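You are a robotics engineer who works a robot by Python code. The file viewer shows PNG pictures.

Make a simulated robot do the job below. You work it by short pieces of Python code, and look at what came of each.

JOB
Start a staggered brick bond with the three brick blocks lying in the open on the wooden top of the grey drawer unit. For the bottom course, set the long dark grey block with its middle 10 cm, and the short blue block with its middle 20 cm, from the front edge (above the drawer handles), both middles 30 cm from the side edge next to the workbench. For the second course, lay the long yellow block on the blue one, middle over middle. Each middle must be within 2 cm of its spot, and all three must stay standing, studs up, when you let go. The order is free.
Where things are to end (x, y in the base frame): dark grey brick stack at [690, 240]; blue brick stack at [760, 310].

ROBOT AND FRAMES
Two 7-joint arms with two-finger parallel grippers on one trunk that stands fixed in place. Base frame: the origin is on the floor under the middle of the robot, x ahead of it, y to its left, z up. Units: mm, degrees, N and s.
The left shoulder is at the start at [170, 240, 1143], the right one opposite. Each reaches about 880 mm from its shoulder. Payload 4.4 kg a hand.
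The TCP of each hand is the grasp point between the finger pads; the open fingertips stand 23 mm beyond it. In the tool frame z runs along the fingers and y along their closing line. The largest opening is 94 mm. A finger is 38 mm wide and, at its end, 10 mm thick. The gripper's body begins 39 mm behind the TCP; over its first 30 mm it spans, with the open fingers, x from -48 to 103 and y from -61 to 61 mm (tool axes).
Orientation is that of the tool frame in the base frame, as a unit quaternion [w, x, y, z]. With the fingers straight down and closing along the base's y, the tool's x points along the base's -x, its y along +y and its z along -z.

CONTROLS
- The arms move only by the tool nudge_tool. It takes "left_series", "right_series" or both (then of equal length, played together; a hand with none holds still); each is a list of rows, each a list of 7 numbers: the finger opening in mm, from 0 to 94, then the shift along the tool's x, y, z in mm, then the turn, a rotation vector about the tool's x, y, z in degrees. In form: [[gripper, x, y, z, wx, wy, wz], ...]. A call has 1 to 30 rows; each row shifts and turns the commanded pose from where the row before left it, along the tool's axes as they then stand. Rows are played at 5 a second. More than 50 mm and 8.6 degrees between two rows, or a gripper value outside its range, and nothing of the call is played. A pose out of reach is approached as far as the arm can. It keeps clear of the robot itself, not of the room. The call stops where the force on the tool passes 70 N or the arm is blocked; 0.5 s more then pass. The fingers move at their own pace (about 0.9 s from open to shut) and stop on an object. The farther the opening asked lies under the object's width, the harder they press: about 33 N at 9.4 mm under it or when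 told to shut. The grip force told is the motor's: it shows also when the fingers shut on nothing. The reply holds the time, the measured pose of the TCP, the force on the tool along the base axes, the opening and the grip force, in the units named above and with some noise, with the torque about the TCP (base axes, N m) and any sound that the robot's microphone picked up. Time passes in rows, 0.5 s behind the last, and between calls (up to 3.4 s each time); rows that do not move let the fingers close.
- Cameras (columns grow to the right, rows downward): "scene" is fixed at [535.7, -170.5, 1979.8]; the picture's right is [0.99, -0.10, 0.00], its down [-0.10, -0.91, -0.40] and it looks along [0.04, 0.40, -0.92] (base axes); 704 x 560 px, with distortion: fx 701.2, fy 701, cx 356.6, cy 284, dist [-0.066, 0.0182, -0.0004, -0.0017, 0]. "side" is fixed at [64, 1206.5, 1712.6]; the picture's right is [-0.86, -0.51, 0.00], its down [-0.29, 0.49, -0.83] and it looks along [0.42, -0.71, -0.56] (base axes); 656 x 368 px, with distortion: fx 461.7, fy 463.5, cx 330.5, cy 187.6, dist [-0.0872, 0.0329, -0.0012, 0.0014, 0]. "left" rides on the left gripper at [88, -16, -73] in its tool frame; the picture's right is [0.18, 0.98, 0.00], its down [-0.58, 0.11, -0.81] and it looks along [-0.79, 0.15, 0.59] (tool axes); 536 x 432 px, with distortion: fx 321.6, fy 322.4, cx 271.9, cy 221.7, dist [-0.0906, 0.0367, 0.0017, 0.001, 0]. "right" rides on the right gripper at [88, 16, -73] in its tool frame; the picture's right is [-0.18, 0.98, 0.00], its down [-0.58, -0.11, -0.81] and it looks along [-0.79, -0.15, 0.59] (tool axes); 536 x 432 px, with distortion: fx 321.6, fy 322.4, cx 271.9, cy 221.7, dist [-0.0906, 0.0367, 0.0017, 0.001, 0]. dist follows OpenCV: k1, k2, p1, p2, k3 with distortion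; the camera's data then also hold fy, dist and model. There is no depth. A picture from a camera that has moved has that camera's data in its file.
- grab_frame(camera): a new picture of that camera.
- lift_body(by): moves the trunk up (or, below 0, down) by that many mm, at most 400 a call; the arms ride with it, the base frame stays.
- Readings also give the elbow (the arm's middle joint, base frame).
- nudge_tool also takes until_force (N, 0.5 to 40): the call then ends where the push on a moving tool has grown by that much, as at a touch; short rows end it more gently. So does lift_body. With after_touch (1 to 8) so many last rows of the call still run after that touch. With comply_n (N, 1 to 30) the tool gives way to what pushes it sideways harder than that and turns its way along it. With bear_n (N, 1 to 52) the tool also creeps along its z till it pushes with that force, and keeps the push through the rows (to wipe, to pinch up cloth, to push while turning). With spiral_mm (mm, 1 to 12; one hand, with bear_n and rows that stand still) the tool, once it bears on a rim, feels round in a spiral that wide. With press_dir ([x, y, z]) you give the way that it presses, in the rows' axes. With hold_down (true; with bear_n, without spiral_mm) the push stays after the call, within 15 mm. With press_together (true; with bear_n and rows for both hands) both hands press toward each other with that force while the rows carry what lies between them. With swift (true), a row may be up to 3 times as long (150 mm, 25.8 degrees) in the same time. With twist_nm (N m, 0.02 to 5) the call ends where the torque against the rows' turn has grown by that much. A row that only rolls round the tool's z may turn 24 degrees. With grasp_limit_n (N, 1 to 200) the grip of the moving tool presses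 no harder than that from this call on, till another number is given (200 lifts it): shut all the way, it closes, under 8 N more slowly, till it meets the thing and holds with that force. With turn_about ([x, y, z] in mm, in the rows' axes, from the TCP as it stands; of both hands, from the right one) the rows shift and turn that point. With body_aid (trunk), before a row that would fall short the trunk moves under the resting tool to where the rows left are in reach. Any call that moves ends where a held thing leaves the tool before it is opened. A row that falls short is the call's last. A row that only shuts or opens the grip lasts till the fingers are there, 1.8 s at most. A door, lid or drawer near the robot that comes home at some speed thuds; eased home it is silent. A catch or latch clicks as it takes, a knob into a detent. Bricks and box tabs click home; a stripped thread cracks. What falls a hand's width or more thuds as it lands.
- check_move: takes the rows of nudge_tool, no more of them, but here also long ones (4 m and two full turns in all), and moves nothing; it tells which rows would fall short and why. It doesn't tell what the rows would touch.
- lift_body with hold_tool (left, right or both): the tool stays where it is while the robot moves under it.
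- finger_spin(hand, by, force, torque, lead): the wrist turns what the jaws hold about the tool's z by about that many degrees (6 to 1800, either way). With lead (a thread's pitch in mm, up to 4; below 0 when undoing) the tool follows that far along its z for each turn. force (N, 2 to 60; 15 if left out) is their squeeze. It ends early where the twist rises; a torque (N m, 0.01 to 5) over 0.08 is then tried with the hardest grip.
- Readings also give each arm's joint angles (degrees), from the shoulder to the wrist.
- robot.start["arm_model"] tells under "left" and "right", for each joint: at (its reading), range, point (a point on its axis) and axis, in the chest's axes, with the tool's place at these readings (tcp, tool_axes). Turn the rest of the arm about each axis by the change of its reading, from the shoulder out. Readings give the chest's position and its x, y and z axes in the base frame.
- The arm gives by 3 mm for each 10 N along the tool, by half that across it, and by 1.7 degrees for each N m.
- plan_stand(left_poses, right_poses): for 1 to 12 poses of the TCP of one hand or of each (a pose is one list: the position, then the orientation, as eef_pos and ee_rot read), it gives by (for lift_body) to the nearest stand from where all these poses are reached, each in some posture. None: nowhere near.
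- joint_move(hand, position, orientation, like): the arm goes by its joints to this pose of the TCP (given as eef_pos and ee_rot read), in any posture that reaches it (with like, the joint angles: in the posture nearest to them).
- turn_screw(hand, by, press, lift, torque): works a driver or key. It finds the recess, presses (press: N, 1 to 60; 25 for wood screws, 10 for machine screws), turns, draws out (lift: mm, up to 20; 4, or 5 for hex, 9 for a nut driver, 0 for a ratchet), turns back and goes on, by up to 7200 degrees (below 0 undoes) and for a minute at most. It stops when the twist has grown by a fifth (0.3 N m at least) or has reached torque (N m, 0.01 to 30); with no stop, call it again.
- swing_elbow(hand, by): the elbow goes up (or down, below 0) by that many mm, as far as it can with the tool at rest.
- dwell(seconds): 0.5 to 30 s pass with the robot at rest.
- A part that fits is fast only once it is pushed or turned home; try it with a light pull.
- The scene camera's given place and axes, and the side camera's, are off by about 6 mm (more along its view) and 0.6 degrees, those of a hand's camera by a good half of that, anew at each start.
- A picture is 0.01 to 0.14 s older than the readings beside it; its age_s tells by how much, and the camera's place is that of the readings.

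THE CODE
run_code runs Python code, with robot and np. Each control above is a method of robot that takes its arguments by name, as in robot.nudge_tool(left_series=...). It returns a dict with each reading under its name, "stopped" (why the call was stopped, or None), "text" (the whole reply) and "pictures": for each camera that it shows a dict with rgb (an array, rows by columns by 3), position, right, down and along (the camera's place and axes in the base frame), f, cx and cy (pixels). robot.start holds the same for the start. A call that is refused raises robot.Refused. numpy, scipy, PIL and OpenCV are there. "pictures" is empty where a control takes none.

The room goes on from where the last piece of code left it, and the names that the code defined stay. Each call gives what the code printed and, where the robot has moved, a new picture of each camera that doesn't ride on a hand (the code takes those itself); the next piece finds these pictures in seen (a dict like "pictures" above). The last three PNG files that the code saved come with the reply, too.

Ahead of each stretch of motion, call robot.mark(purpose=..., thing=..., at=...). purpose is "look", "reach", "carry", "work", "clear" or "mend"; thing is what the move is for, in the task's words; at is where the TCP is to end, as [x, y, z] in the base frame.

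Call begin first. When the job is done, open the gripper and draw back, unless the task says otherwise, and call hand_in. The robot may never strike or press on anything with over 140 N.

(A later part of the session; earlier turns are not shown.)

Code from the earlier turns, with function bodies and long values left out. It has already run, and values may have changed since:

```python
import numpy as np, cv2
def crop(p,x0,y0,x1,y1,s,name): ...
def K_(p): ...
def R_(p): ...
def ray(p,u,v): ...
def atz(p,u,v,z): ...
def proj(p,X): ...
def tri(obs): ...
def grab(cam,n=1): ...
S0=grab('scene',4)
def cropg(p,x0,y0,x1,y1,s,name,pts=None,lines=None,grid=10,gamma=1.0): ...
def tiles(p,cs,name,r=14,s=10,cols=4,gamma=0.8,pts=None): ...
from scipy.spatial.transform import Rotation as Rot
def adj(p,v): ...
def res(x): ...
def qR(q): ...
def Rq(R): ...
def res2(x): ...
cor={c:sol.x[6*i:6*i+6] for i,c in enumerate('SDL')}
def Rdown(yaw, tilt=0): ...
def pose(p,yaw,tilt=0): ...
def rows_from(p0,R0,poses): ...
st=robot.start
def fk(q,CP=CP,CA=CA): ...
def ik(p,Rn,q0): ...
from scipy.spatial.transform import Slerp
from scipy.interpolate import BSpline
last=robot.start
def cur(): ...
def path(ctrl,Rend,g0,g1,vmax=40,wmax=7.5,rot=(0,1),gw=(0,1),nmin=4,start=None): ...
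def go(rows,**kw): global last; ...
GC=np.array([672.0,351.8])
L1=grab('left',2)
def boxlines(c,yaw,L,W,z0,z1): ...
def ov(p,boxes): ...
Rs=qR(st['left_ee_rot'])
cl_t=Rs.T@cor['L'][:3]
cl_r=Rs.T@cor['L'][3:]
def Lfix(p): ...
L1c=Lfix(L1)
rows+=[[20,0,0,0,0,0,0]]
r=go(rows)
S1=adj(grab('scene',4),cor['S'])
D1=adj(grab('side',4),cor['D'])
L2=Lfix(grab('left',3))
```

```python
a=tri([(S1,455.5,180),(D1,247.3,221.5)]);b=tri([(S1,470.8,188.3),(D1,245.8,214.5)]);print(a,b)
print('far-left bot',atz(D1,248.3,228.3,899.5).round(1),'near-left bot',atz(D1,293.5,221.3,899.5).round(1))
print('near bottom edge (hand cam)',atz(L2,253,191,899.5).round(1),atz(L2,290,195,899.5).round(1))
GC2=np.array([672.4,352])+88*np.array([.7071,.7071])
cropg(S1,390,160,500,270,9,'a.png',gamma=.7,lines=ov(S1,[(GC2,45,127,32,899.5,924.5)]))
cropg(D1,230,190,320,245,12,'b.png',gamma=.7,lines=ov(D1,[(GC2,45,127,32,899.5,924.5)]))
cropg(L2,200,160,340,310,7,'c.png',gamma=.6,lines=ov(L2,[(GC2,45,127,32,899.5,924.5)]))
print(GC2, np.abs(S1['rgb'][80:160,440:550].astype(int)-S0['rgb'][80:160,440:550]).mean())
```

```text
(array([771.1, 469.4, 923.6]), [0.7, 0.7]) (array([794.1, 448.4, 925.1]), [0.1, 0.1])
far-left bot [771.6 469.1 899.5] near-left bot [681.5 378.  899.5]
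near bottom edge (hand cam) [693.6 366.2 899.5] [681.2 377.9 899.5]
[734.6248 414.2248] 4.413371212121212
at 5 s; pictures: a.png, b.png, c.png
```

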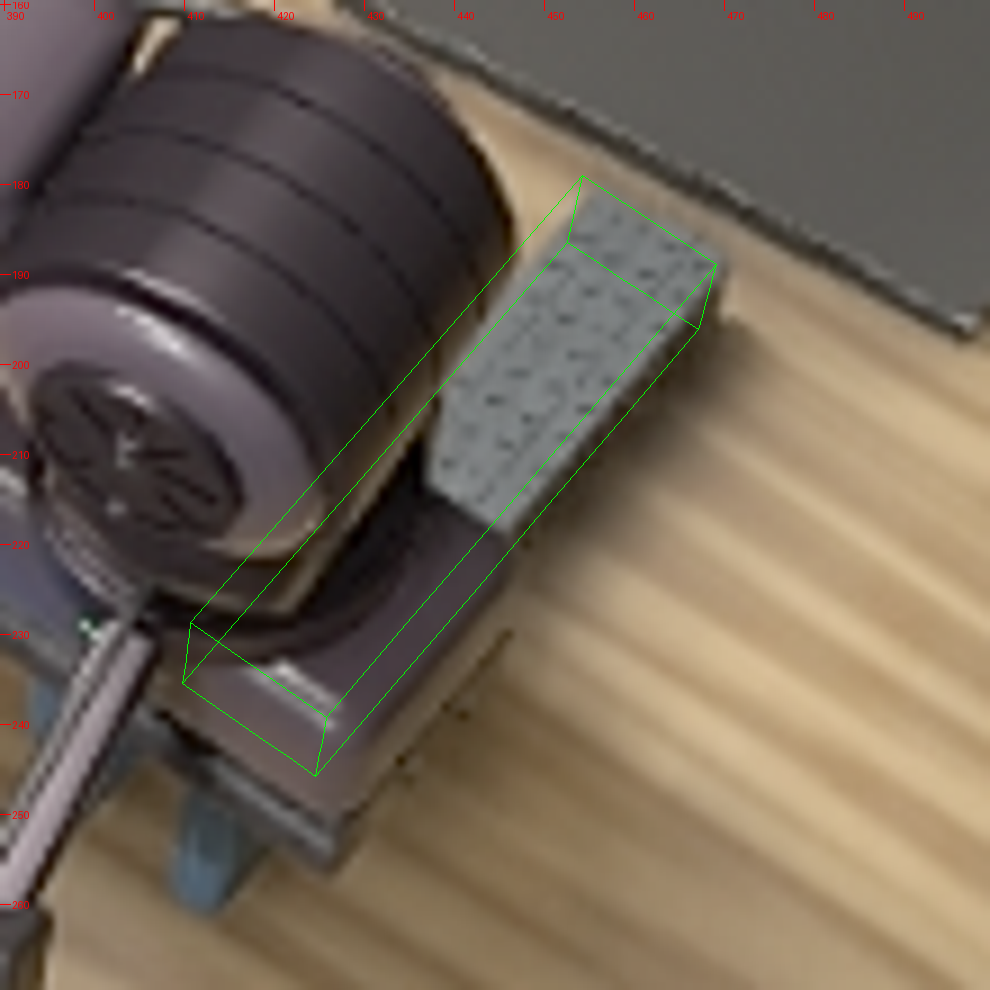

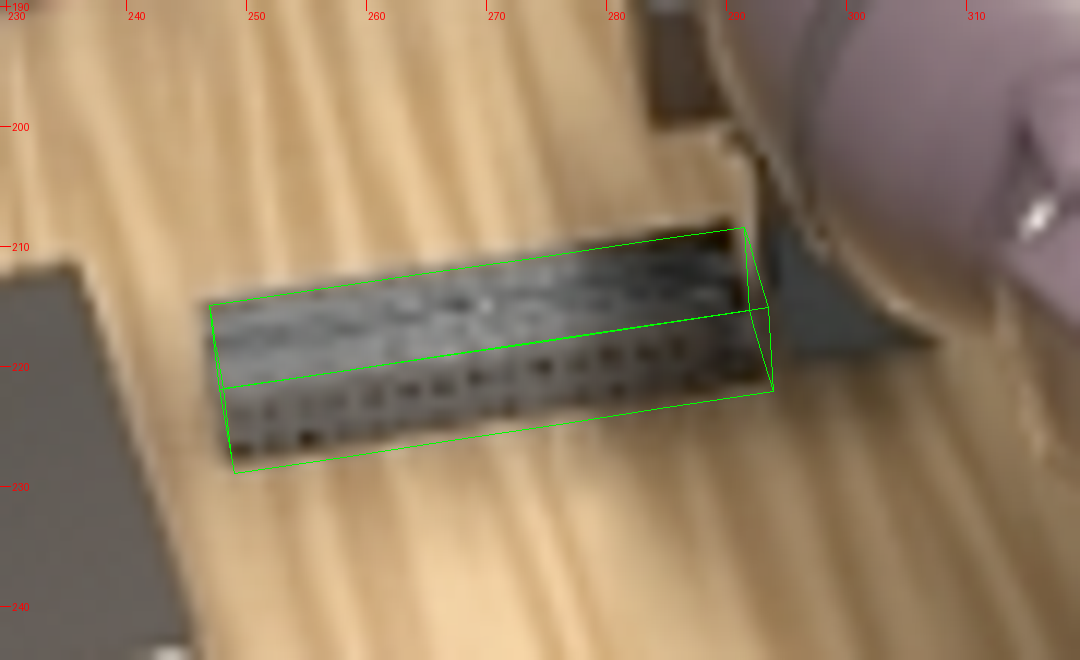

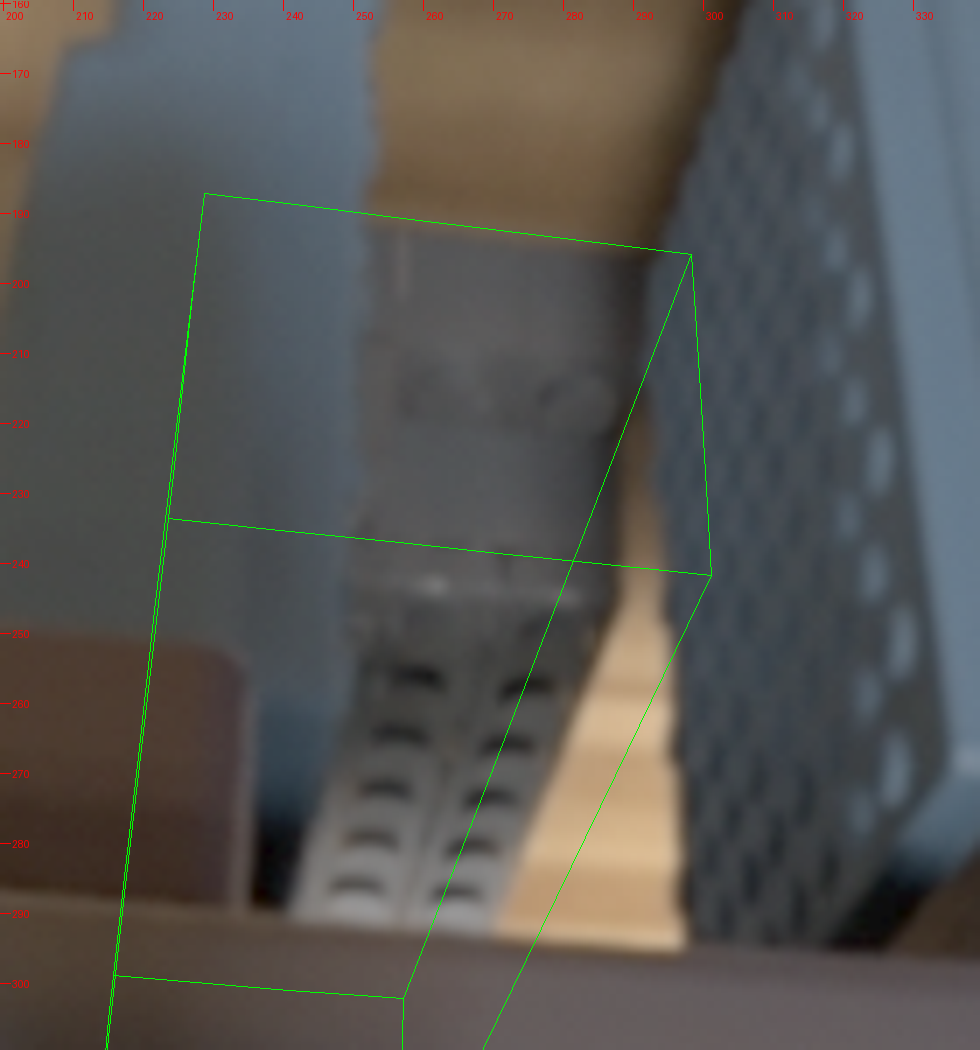

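```python
GC2=np.array([737.7,413.8])
robot.mark(purpose='mend',thing='long dark grey block',at=[737.7,413.8,927.5])
rows,poses=path([(GC2[0],GC2[1],927.5)],Rdown(45),64,64,vmax=22)
rows=[[64,0,0,0,0,0,0]]+rows
print(robot.check_move(left_series=rows)['text'])
r=go(rows)
L3=Lfix(grab('left',2));cropg(L3,0,0,536,432,2,'a.png',grid=50,gamma=.7,lines=ov(L3,[(GC2,45,127,32,899.5,924.5)]))
```

```text
every row is in reach
t 7.8 stopped None pos [735.5 414.7 926.9] yaw 45.2 z [-0.    -0.004 -1.   ] F [0.0, 0.3, -0.2] w 64.0 0.0 q [71.8, 68.7, -43.3, 78.8, 79.6, -92.6, 68.4]
at 8 s; pictures: scene, side, a.png
```

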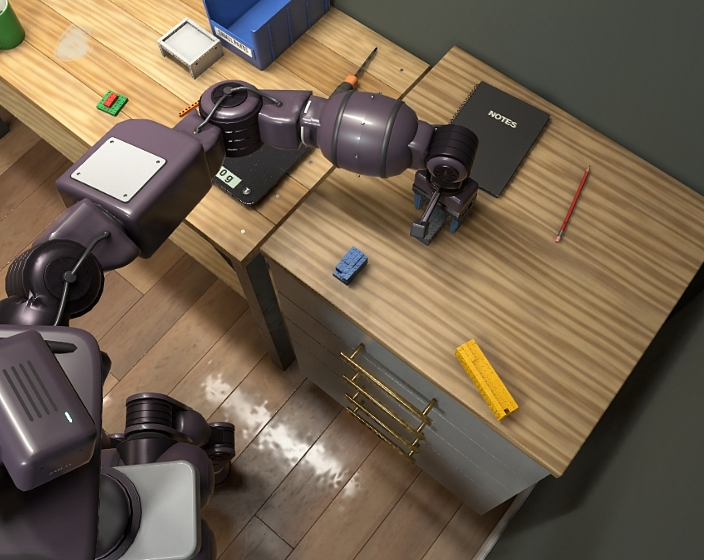

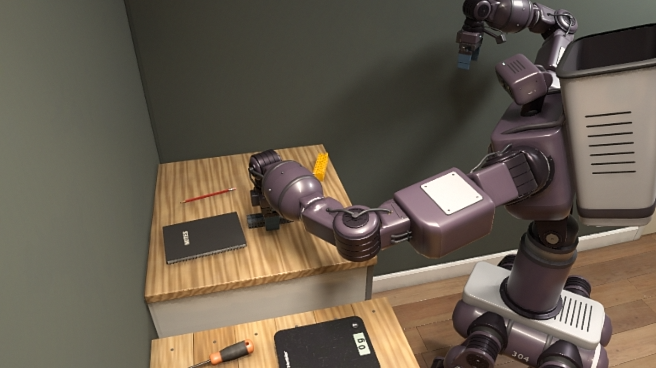

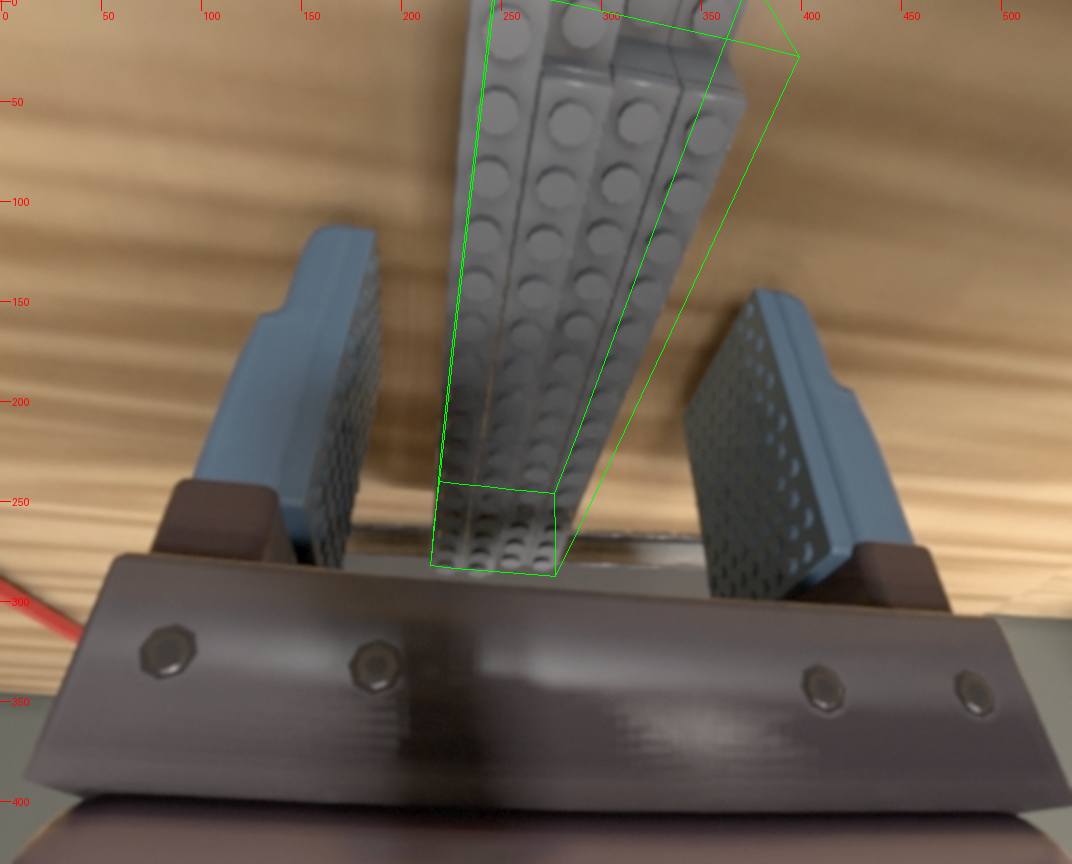

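```python
robot.mark(purpose='reach',thing='long dark grey block',at=[737.7,412.8,927])
r=go([[52,-0.3,-2.8,0,0,0,0],[0,0,0,0,0,0,0]],grasp_limit_n=15)
L4=Lfix(grab('left',2));cropg(L4,0,0,536,432,2,'a.png',grid=50,gamma=.7,lines=ov(L4,[(cur()[0][:2],45,127,32,899.5,924.5)]))
```

```text
t 10.2 stopped None pos [739.4 412.9 928.5] yaw 45.2 z [-0.001 -0.003 -1.   ] F [0.2, 0.1, 1.1] w 31.5 13.0 q [72.3, 68.2, -43.4, 78.1, 79.3, -92.7, 68.3]
at 10 s; pictures: scene, side, a.png
```

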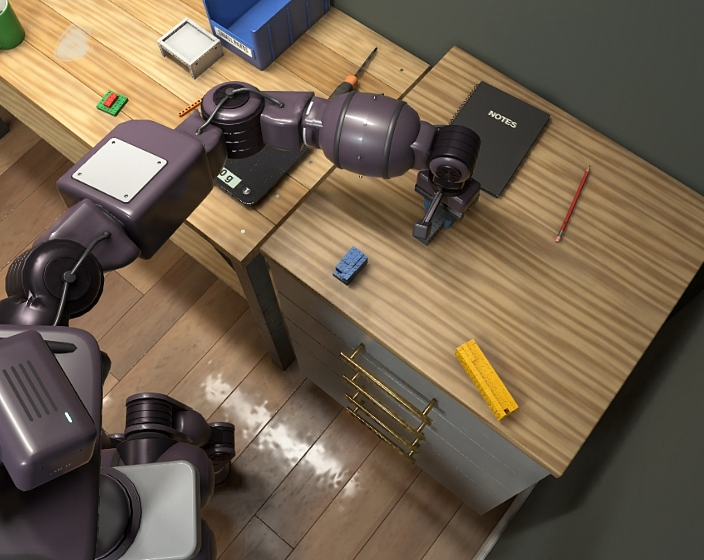

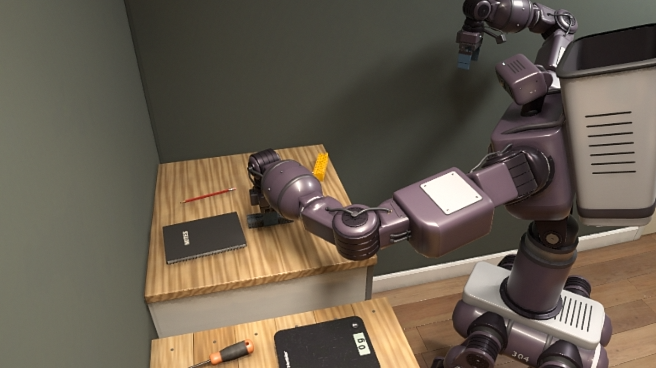

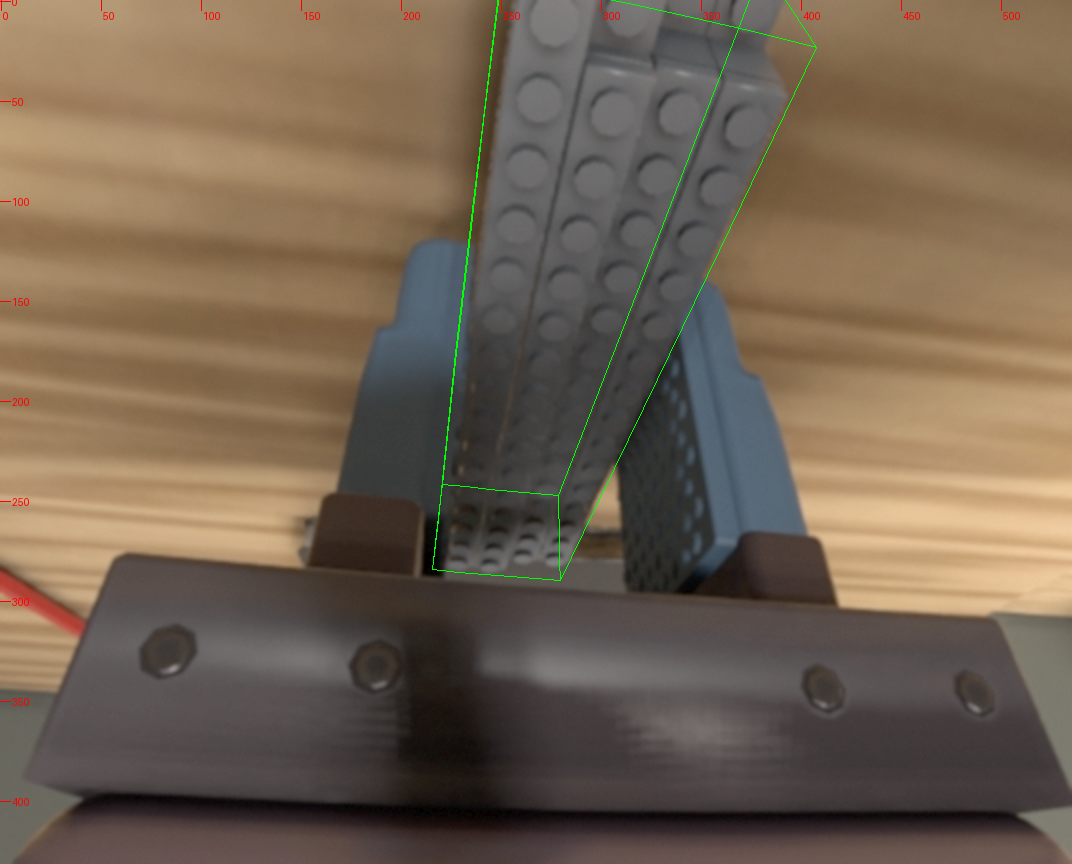

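```python
GT=np.array([694.5,243.0]);BT=np.array([765.0,313.6])
robot.mark(purpose='carry',thing='long dark grey block',at=[694.5,243,928])
p,_=cur()
rows,poses=path([(p[0],p[1],975),(716,328,990),(GT[0],GT[1],975),(GT[0],GT[1],936)],Rdown(45),0,0,vmax=32)
print(len(rows),robot.check_move(left_series=rows)['text'])
r=go(rows)
L5=Lfix(grab('left',2));cropg(L5,0,0,536,432,2,'a.png',grid=50,gamma=.7,lines=ov(L5,[(cur()[0][:2],45,127,32,907.5,932.5)]))
```

```text
10 every row is in reach
t 12.6 stopped None pos [694.4 243.3 931.9] yaw 45.0 z [ 0.002  0.001 -1.   ] F [-0.5, 0.9, -0.3] w 31.4 13.0 q [76.2, 60.2, -47.1, 96.5, 77.4, -96.9, 94.0]
at 13 s; pictures: scene, side, a.png
```

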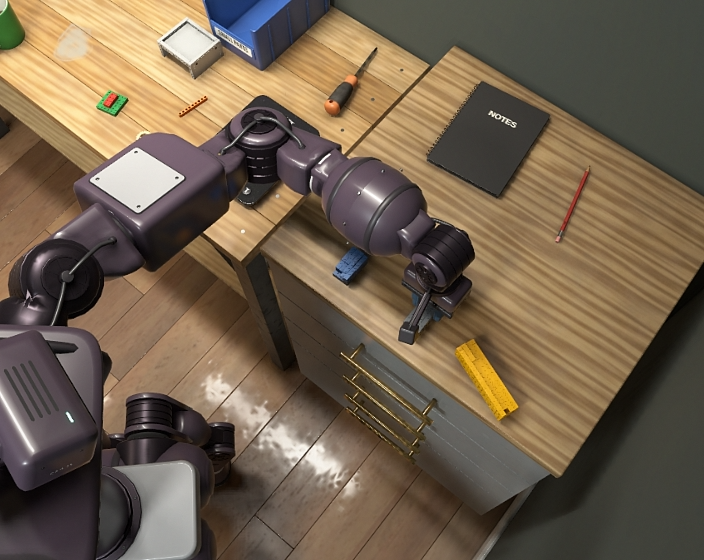

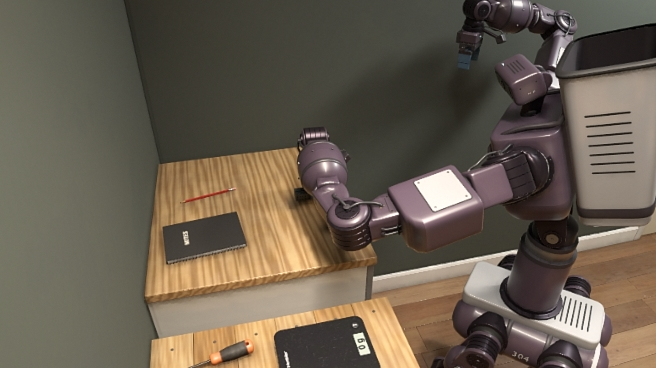

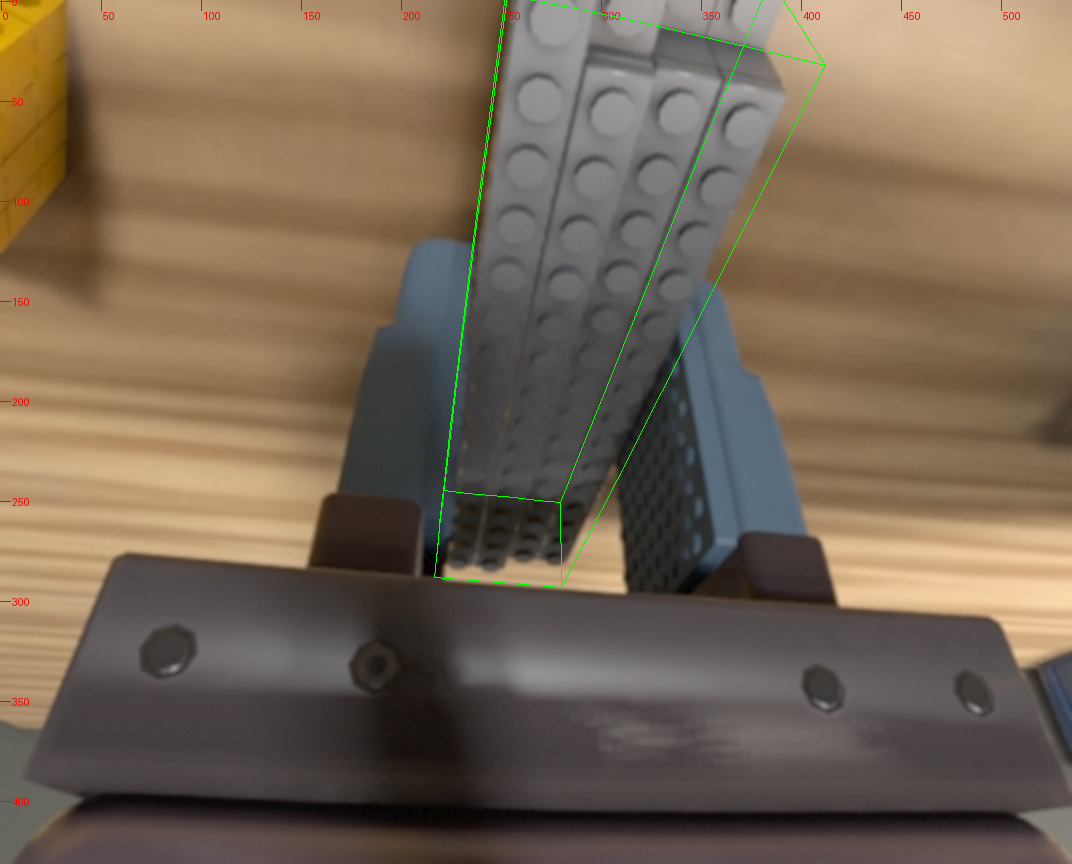

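```python
r=go([[0,0,0,2.5,0,0,0]]*5,until_force=2.5)
print(r['text'])
```

```text
t 14.0 stopped stopped in row 4 (left hand): the force on the tool changed by as much as was asked; the commanded pose now lies on the row's line, as far along as the tool got pos [695.  243.9 928.4] yaw 45.3 z [-0.002 -0.001 -1.   ] F [-0.2, 0.2, 0.6] w 31.4 12.8 q [75.7, 60.0, -47.2, 96.3, 77.1, -96.5, 93.8]
time_s: 14.0
left_eef_pos: [695.0, 243.9, 928.4]
left_ee_rot: [-0.001, -0.385, 0.923, 0.0]
left_contact_force: [-0.2, 0.2, 0.6]
left_torque: [-0.02, 0.07, 0.02]
left_width: 31.4
left_gripper_force: 12.8
left_joint angles: [75.7, 60.0, -47.2, 96.3, 77.1, -96.5, 93.8]
left_elbow: [442.7, 482.3, 1054.6]
right_eef_pos: [444.7, -337.9, 1211.7]
right_ee_rot: [0.0, -0.001, 1.0, 0.0]
right_contact_force: [-0.6, 0.6, 0.4]
right_torque: [-0.05, 0.01, 0.02]
right_width: 94.1
right_gripper_force: 0.1
right_joint angles: [38.9, 114.0, 15.2, 125.7, 127.6, -100.3, 50.2]
right_elbow: [214.7, -579.9, 1291.7]
left joints allow a turn about the tool's z of: [260.0, -80.0]
trunk travel left (down, up): [-150.0, 239.0]
chest position: [125.0, 0.3, 1142.4]
chest axes: [[0.9305, 0.0, -0.3662], [0.0, 1.0, 0.0], [0.3662, 0.0, 0.9305]]
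stopped in row 4 (left hand): the force on the tool changed by as much as was asked; the commanded pose now lies on the row's line, as far along as the tool got
at 14 s; pictures: scene, side
```

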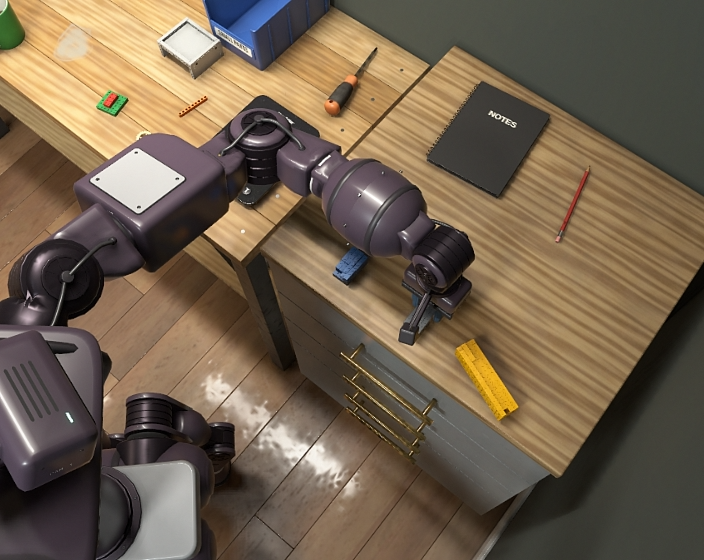

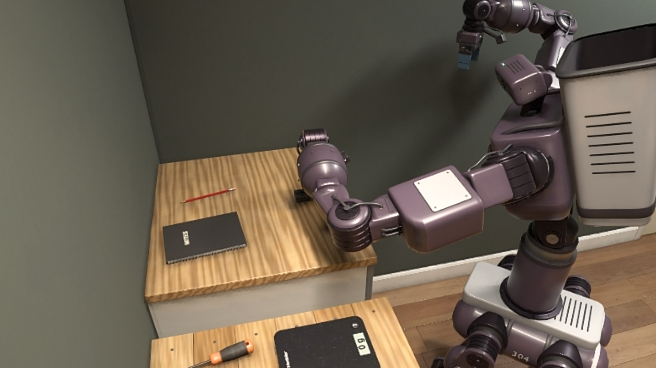

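```python
p,_=cur()
robot.mark(purpose='clear',thing='long dark grey block',at=[p[0],p[1],972])
rows,_=path([(p[0],p[1],972)],Rdown(45),62,62,vmax=22,nmin=3)
r=go([[62,0,0,0,0,0,0]]+rows)
BC=np.array([569.2,328.2])
robot.mark(purpose='reach',thing='short blue block',at=[569,328,927.5])
p,_=cur()
rows,_=path([(660,266,995),(BC[0],BC[1],1000),(BC[0],BC[1],968)],Rdown(45),62,62,vmax=36)
print(len(rows),robot.check_move(left_series=rows)['text'])
r=go(rows)
L6=Lfix(grab('left',2));cropg(L6,0,0,536,432,2,'a.png',grid=50,gamma=.7,lines=ov(L6,[(BC,45,56,32,899.5,924.5)]))
S2=adj(grab('scene',3),cor['S'])
cropg(S2,380,250,490,360,9,'b.png',gamma=.8,lines=ov(S2,[(GT,45,127,32,899.5,924.5)]))
```

```text
t 15.7 stopped None pos [694.2 243.3 970.1] yaw 44.8 z [ 0.001  0.009 -1.   ] F [0.2, 0.4, 0.1] w 61.6 0.1 q [79.0, 61.0, -45.5, 97.2, 79.6, -100.8, 94.3]
7 every row is in reach
t 17.5 stopped None pos [567.2 327.5 971. ] yaw 45.0 z [ 0.005 -0.011 -1.   ] F [-0.1, -0.4, 0.4] w 61.6 0.1 q [60.9, 83.8, -36.4, 120.8, 88.2, -91.3, 96.7]
at 17 s; pictures: scene, side, a.png, b.png
```

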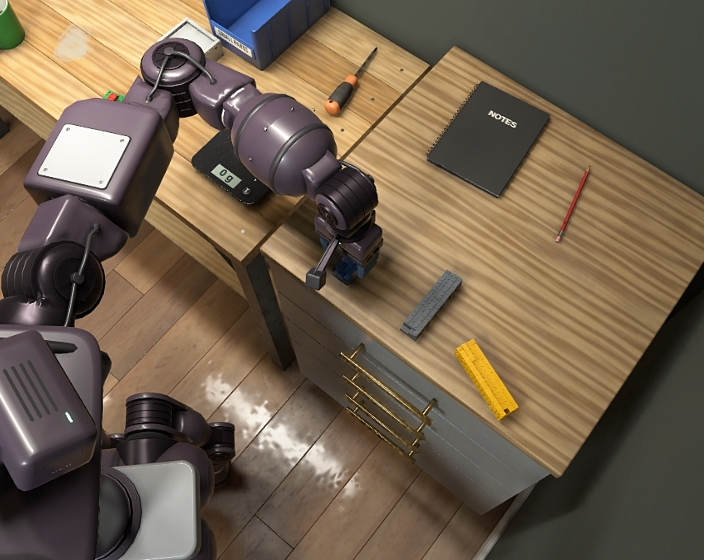

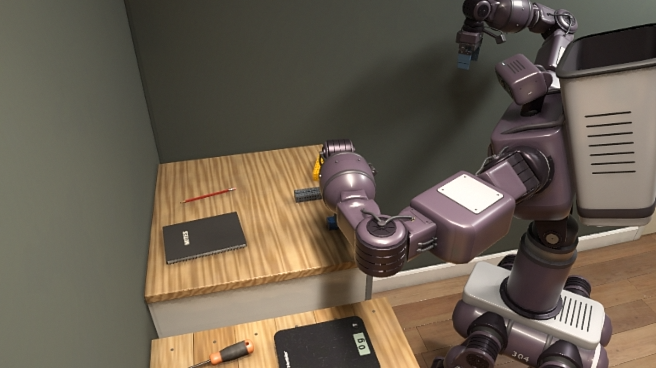

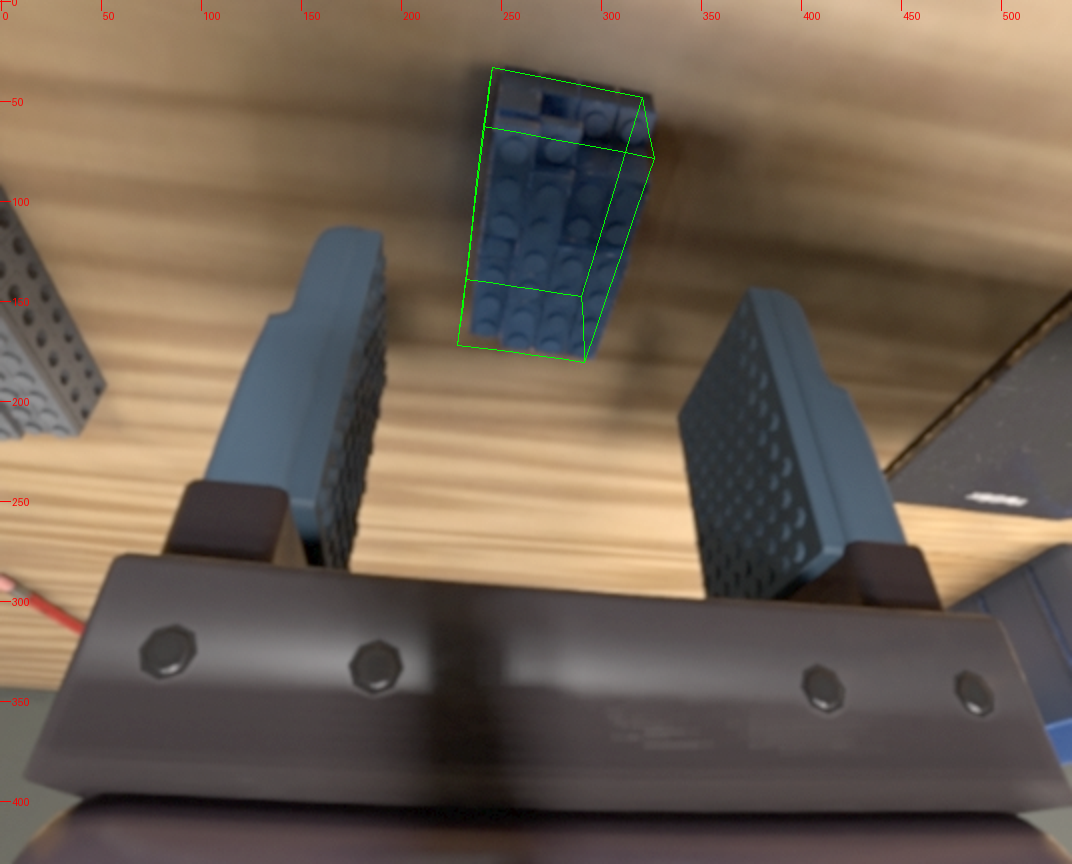

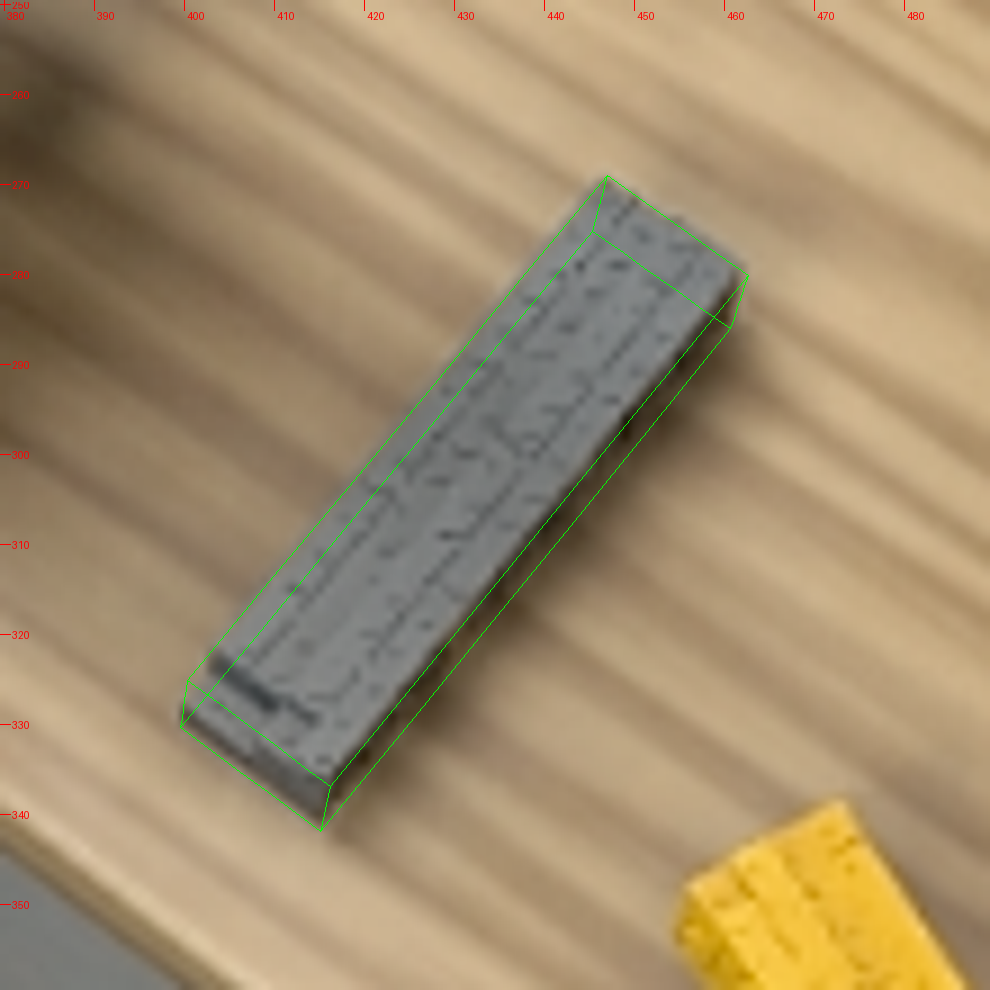

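```python
def tiltR(zx,zy,yaw): return Rot.from_rotvec([zy,-zx,0]).as_matrix()@Rdown(yaw)
print(tiltR(0.001,-0.008,45)[:,2])
cmd=(np.array([569.3,328.0,970.3]),tiltR(0.002,-0.008,45))
def advance(c,rows):
    p,Rr=c
    for w in rows:
        p=p+Rr@np.array(w[1:4]);Rr=Rr@Rot.from_rotvec(np.radians(w[4:])).as_matrix()
    return p,Rr
def goc(rows,**kw):
    global cmd
    r=go(rows,**kw)
    if r['stopped'] is None: cmd=advance(cmd,rows)
    else: cmd=(np.array([cmd[0][0],cmd[0][1],cur()[0][2]]),cmd[1])
    print('cmd',cmd[0].round(1));return r
rows,_=path([(568.6,328.4,927)],Rdown(45),62,62,vmax=16,start=cmd)
r=goc(rows+[[0,0,0,0,0,0,0]],grasp_limit_n=15)
L7=Lfix(grab('left',2));cropg(L7,0,0,536,432,2,'a.png',grid=50,gamma=.6,lines=ov(L7,[(cur()[0][:2],45,56,32,899.5,924.5)]))
```

```text
[ 0.00099999 -0.00799991 -0.9999675 ]
t 20.8 stopped None pos [569.3 328.2 926.7] yaw 44.9 z [ 0.     0.004 -1.   ] F [0.2, -0.7, -0.2] w 31.7 12.8 q [57.9, 81.3, -39.0, 119.8, 82.8, -88.7, 96.2]
cmd [568.6 328.4 927. ]
at 21 s; pictures: scene, side, a.png
```

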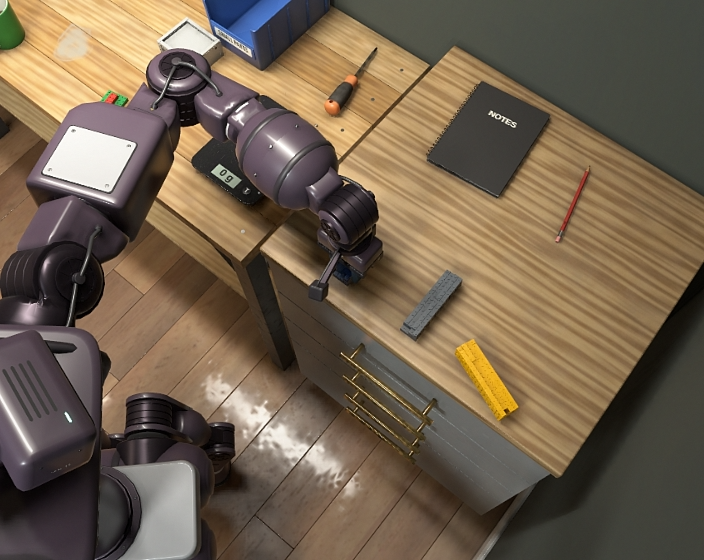

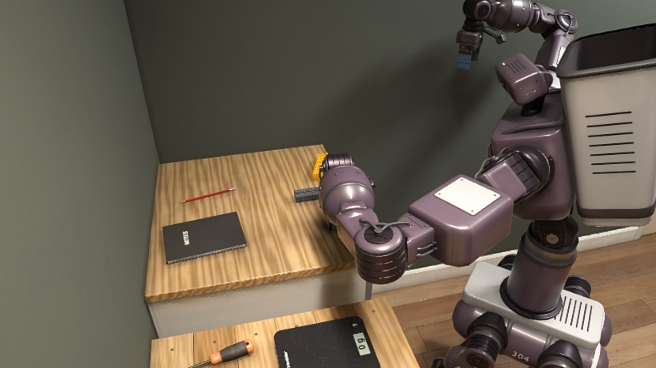

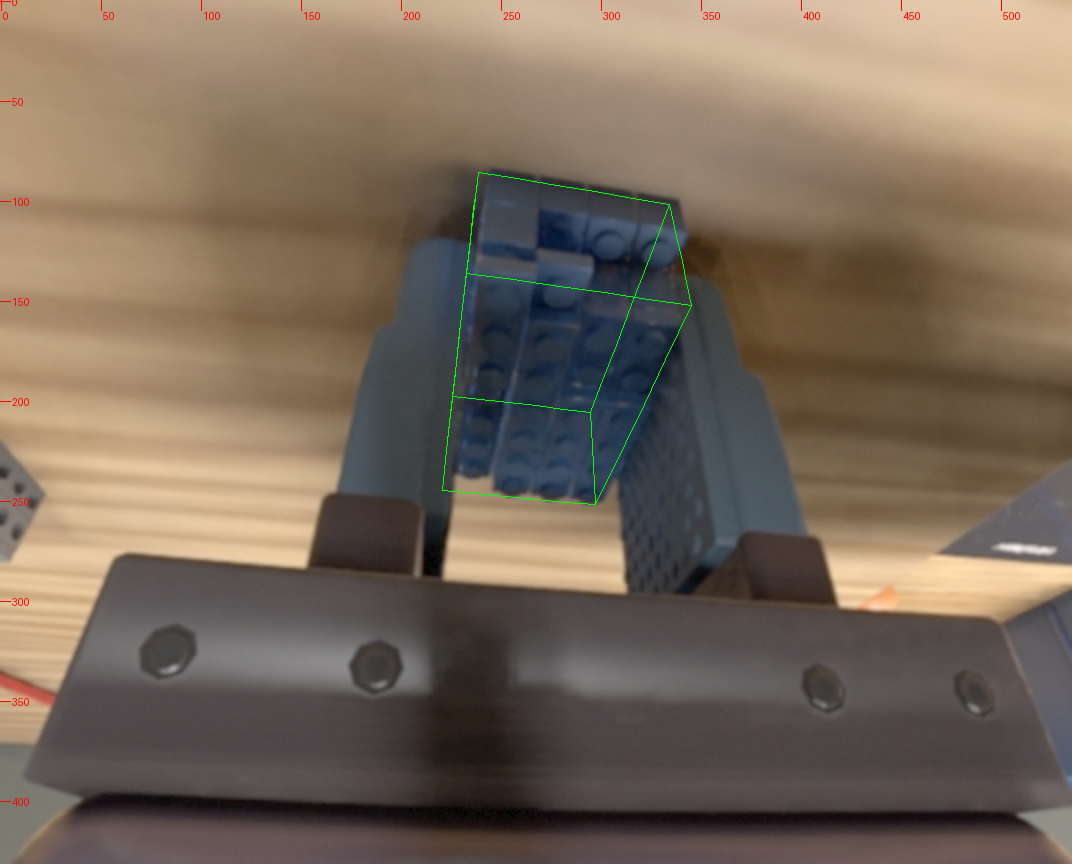

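```python
robot.mark(purpose='carry',thing='short blue block',at=[765.8,314.6,927])
p=cmd[0];T=np.array([765.8,314.6])
rows,poses=path([(p[0],p[1],975),(670,335,1000),(T[0],T[1]+4,1000),(T[0],T[1],965),(T[0],T[1],937)],Rdown(45),0,0,vmax=32,start=cmd)
print(len(rows),robot.check_move(left_series=rows)['text']);print(np.array([q[1] for q in poses]).round(0))
r=goc(rows)
L8=Lfix(grab('left',2));cropg(L8,0,0,536,432,2,'a.png',grid=50,gamma=.6)
```

```text
12 every row is in reach
[[569. 328. 937.]
 [575. 329. 953.]
 [590. 330. 970.]
 [614. 330. 983.]
 [642. 331. 991.]
 [673. 330. 996.]
 [705. 328. 998.]
 [734. 323. 996.]
 [758. 318. 985.]
 [765. 315. 964.]
 [766. 315. 947.]
 [766. 315. 937.]]
t 23.6 stopped None pos [767.5 315.2 935.6] yaw 44.9 z [ 0.     0.004 -1.   ] F [-0.1, 0.5, -0.4] w 31.7 13.7 q [79.7, 58.7, -46.7, 76.9, 75.9, -95.9, 76.6]
cmd [765.8 314.6 937. ]
at 24 s; pictures: scene, side, a.png
```

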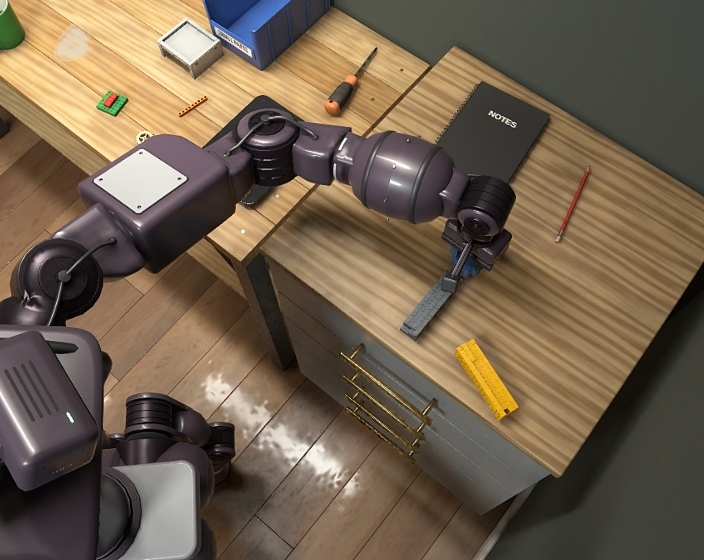

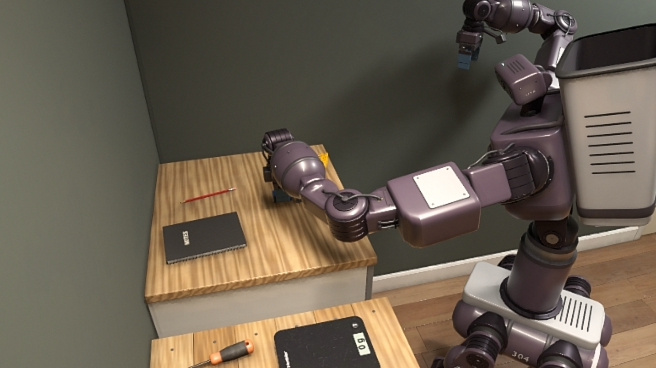

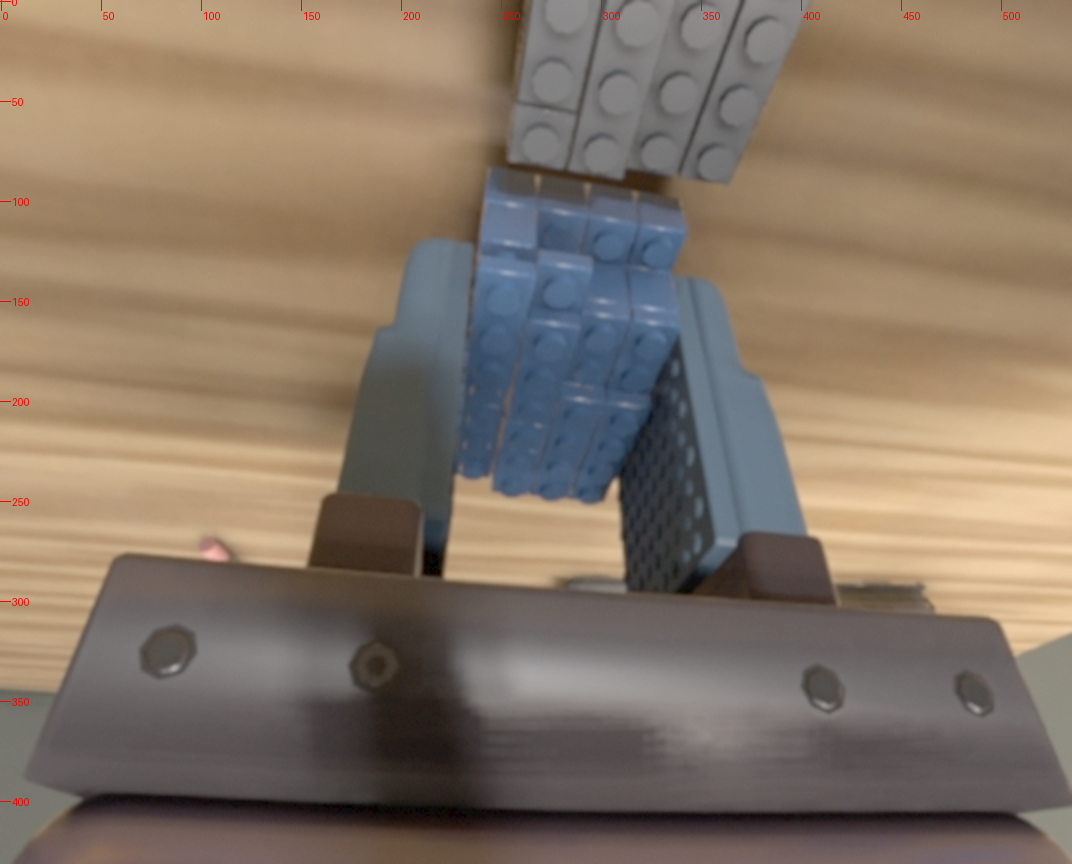

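```python
rows=[[0,.4,.7,3,0,0,0]]*2+[[0,0,0,2.5,0,0,0]]*4
c2=advance(cmd,rows[:2])
r=goc(rows,until_force=2.5)
cmd=(np.array([c2[0][0],c2[0][1],cmd[0][2]]),cmd[1])
```

```text
t 25.1 stopped stopped in row 5 (left hand): the force on the tool changed by as much as was asked; the commanded pose now lies on the row's line, as far along as the tool got pos [764.2 315.6 925.7] yaw 44.9 z [ 0.003  0.003 -1.   ] F [-0.1, 0.0, 0.7] w 31.7 13.3 q [78.5, 58.8, -46.6, 77.7, 75.6, -95.1, 77.0]
cmd [765.8 314.6 925.7]
at 25 s; pictures: scene, side
```

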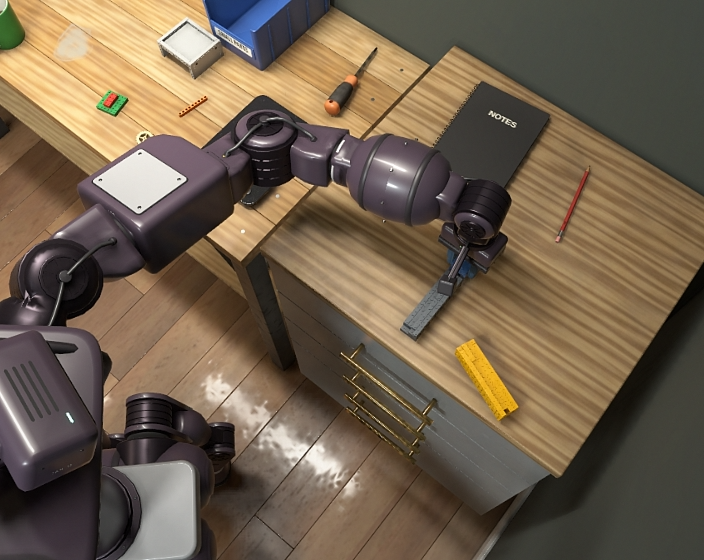

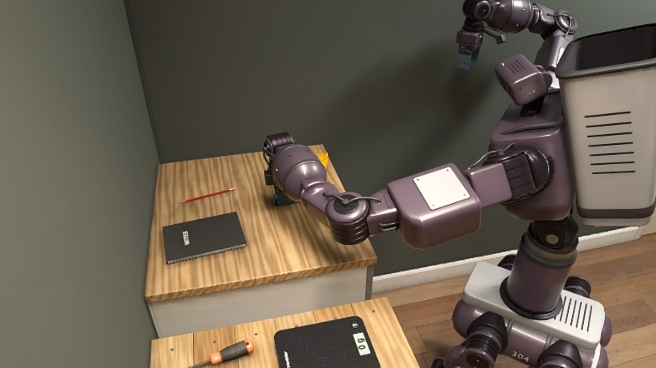

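```python
YC=np.array([759.6,108.0]);YY=112.8
p=cmd[0]
rowsA,_=path([(p[0],p[1],970)],Rdown(45),62,62,vmax=22,nmin=3,start=cmd)
rowsA=[[62,0,0,0,0,0,0]]+rowsA
c1=advance(cmd,rowsA)
rowsB,_=path([(764,270,1000),(YC[0],YC[1],1010),(YC[0],YC[1],976)],Rdown(YY),62,62,vmax=36,rot=(0,.92),start=c1)
c2=advance(c1,rowsB)
rowsC,_=path([(YC[0],YC[1],929)],Rdown(YY),62,62,vmax=16,start=c2)
chk=robot.check_move(left_series=rowsA+rowsB+rowsC)['text'];print(len(rowsB),chk)
if 'every row' in chk:
    robot.mark(purpose='clear',thing='short blue block',at=[p[0],p[1],970])
    r=goc(rowsA)
    robot.mark(purpose='reach',thing='long yellow block',at=[YC[0],YC[1],929])
    r=goc(rowsB)
    L9=Lfix(grab('left',2));cropg(L9,0,0,536,432,2,'a.png',grid=50,gamma=.9,lines=ov(L9,[(YC,YY,128,32,899.5,929)]))
    S3=adj(grab('scene',3),cor['S']);D3=adj(grab('side',3),cor['D'])
    cropg(S3,390,225,510,345,8,'b.png',gamma=.8,lines=ov(S3,[(GT,45,127,32,899.5,924.5),(BT,45,56,32,899.5,924.5)]))
```

```text
13 every row is in reach
t 26.8 stopped None pos [763.4 314.1 971.8] yaw 44.9 z [ 0.003  0.003 -1.   ] F [0.4, 0.1, 0.0] w 61.8 0.1 q [81.4, 60.0, -45.1, 78.7, 77.3, -99.3, 77.6]
cmd [764.2 315.  970. ]
t 29.9 stopped None pos [760.1 106.1 976.9] yaw 112.6 z [ 0.001  0.004 -1.   ] F [-0.2, 0.1, -0.7] w 61.8 0.1 q [90.3, 40.4, -49.8, 77.3, 73.2, -102.7, 163.6]
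cmd [759.6 108.  976. ]
at 30 s; pictures: scene, side, a.png, b.png
```

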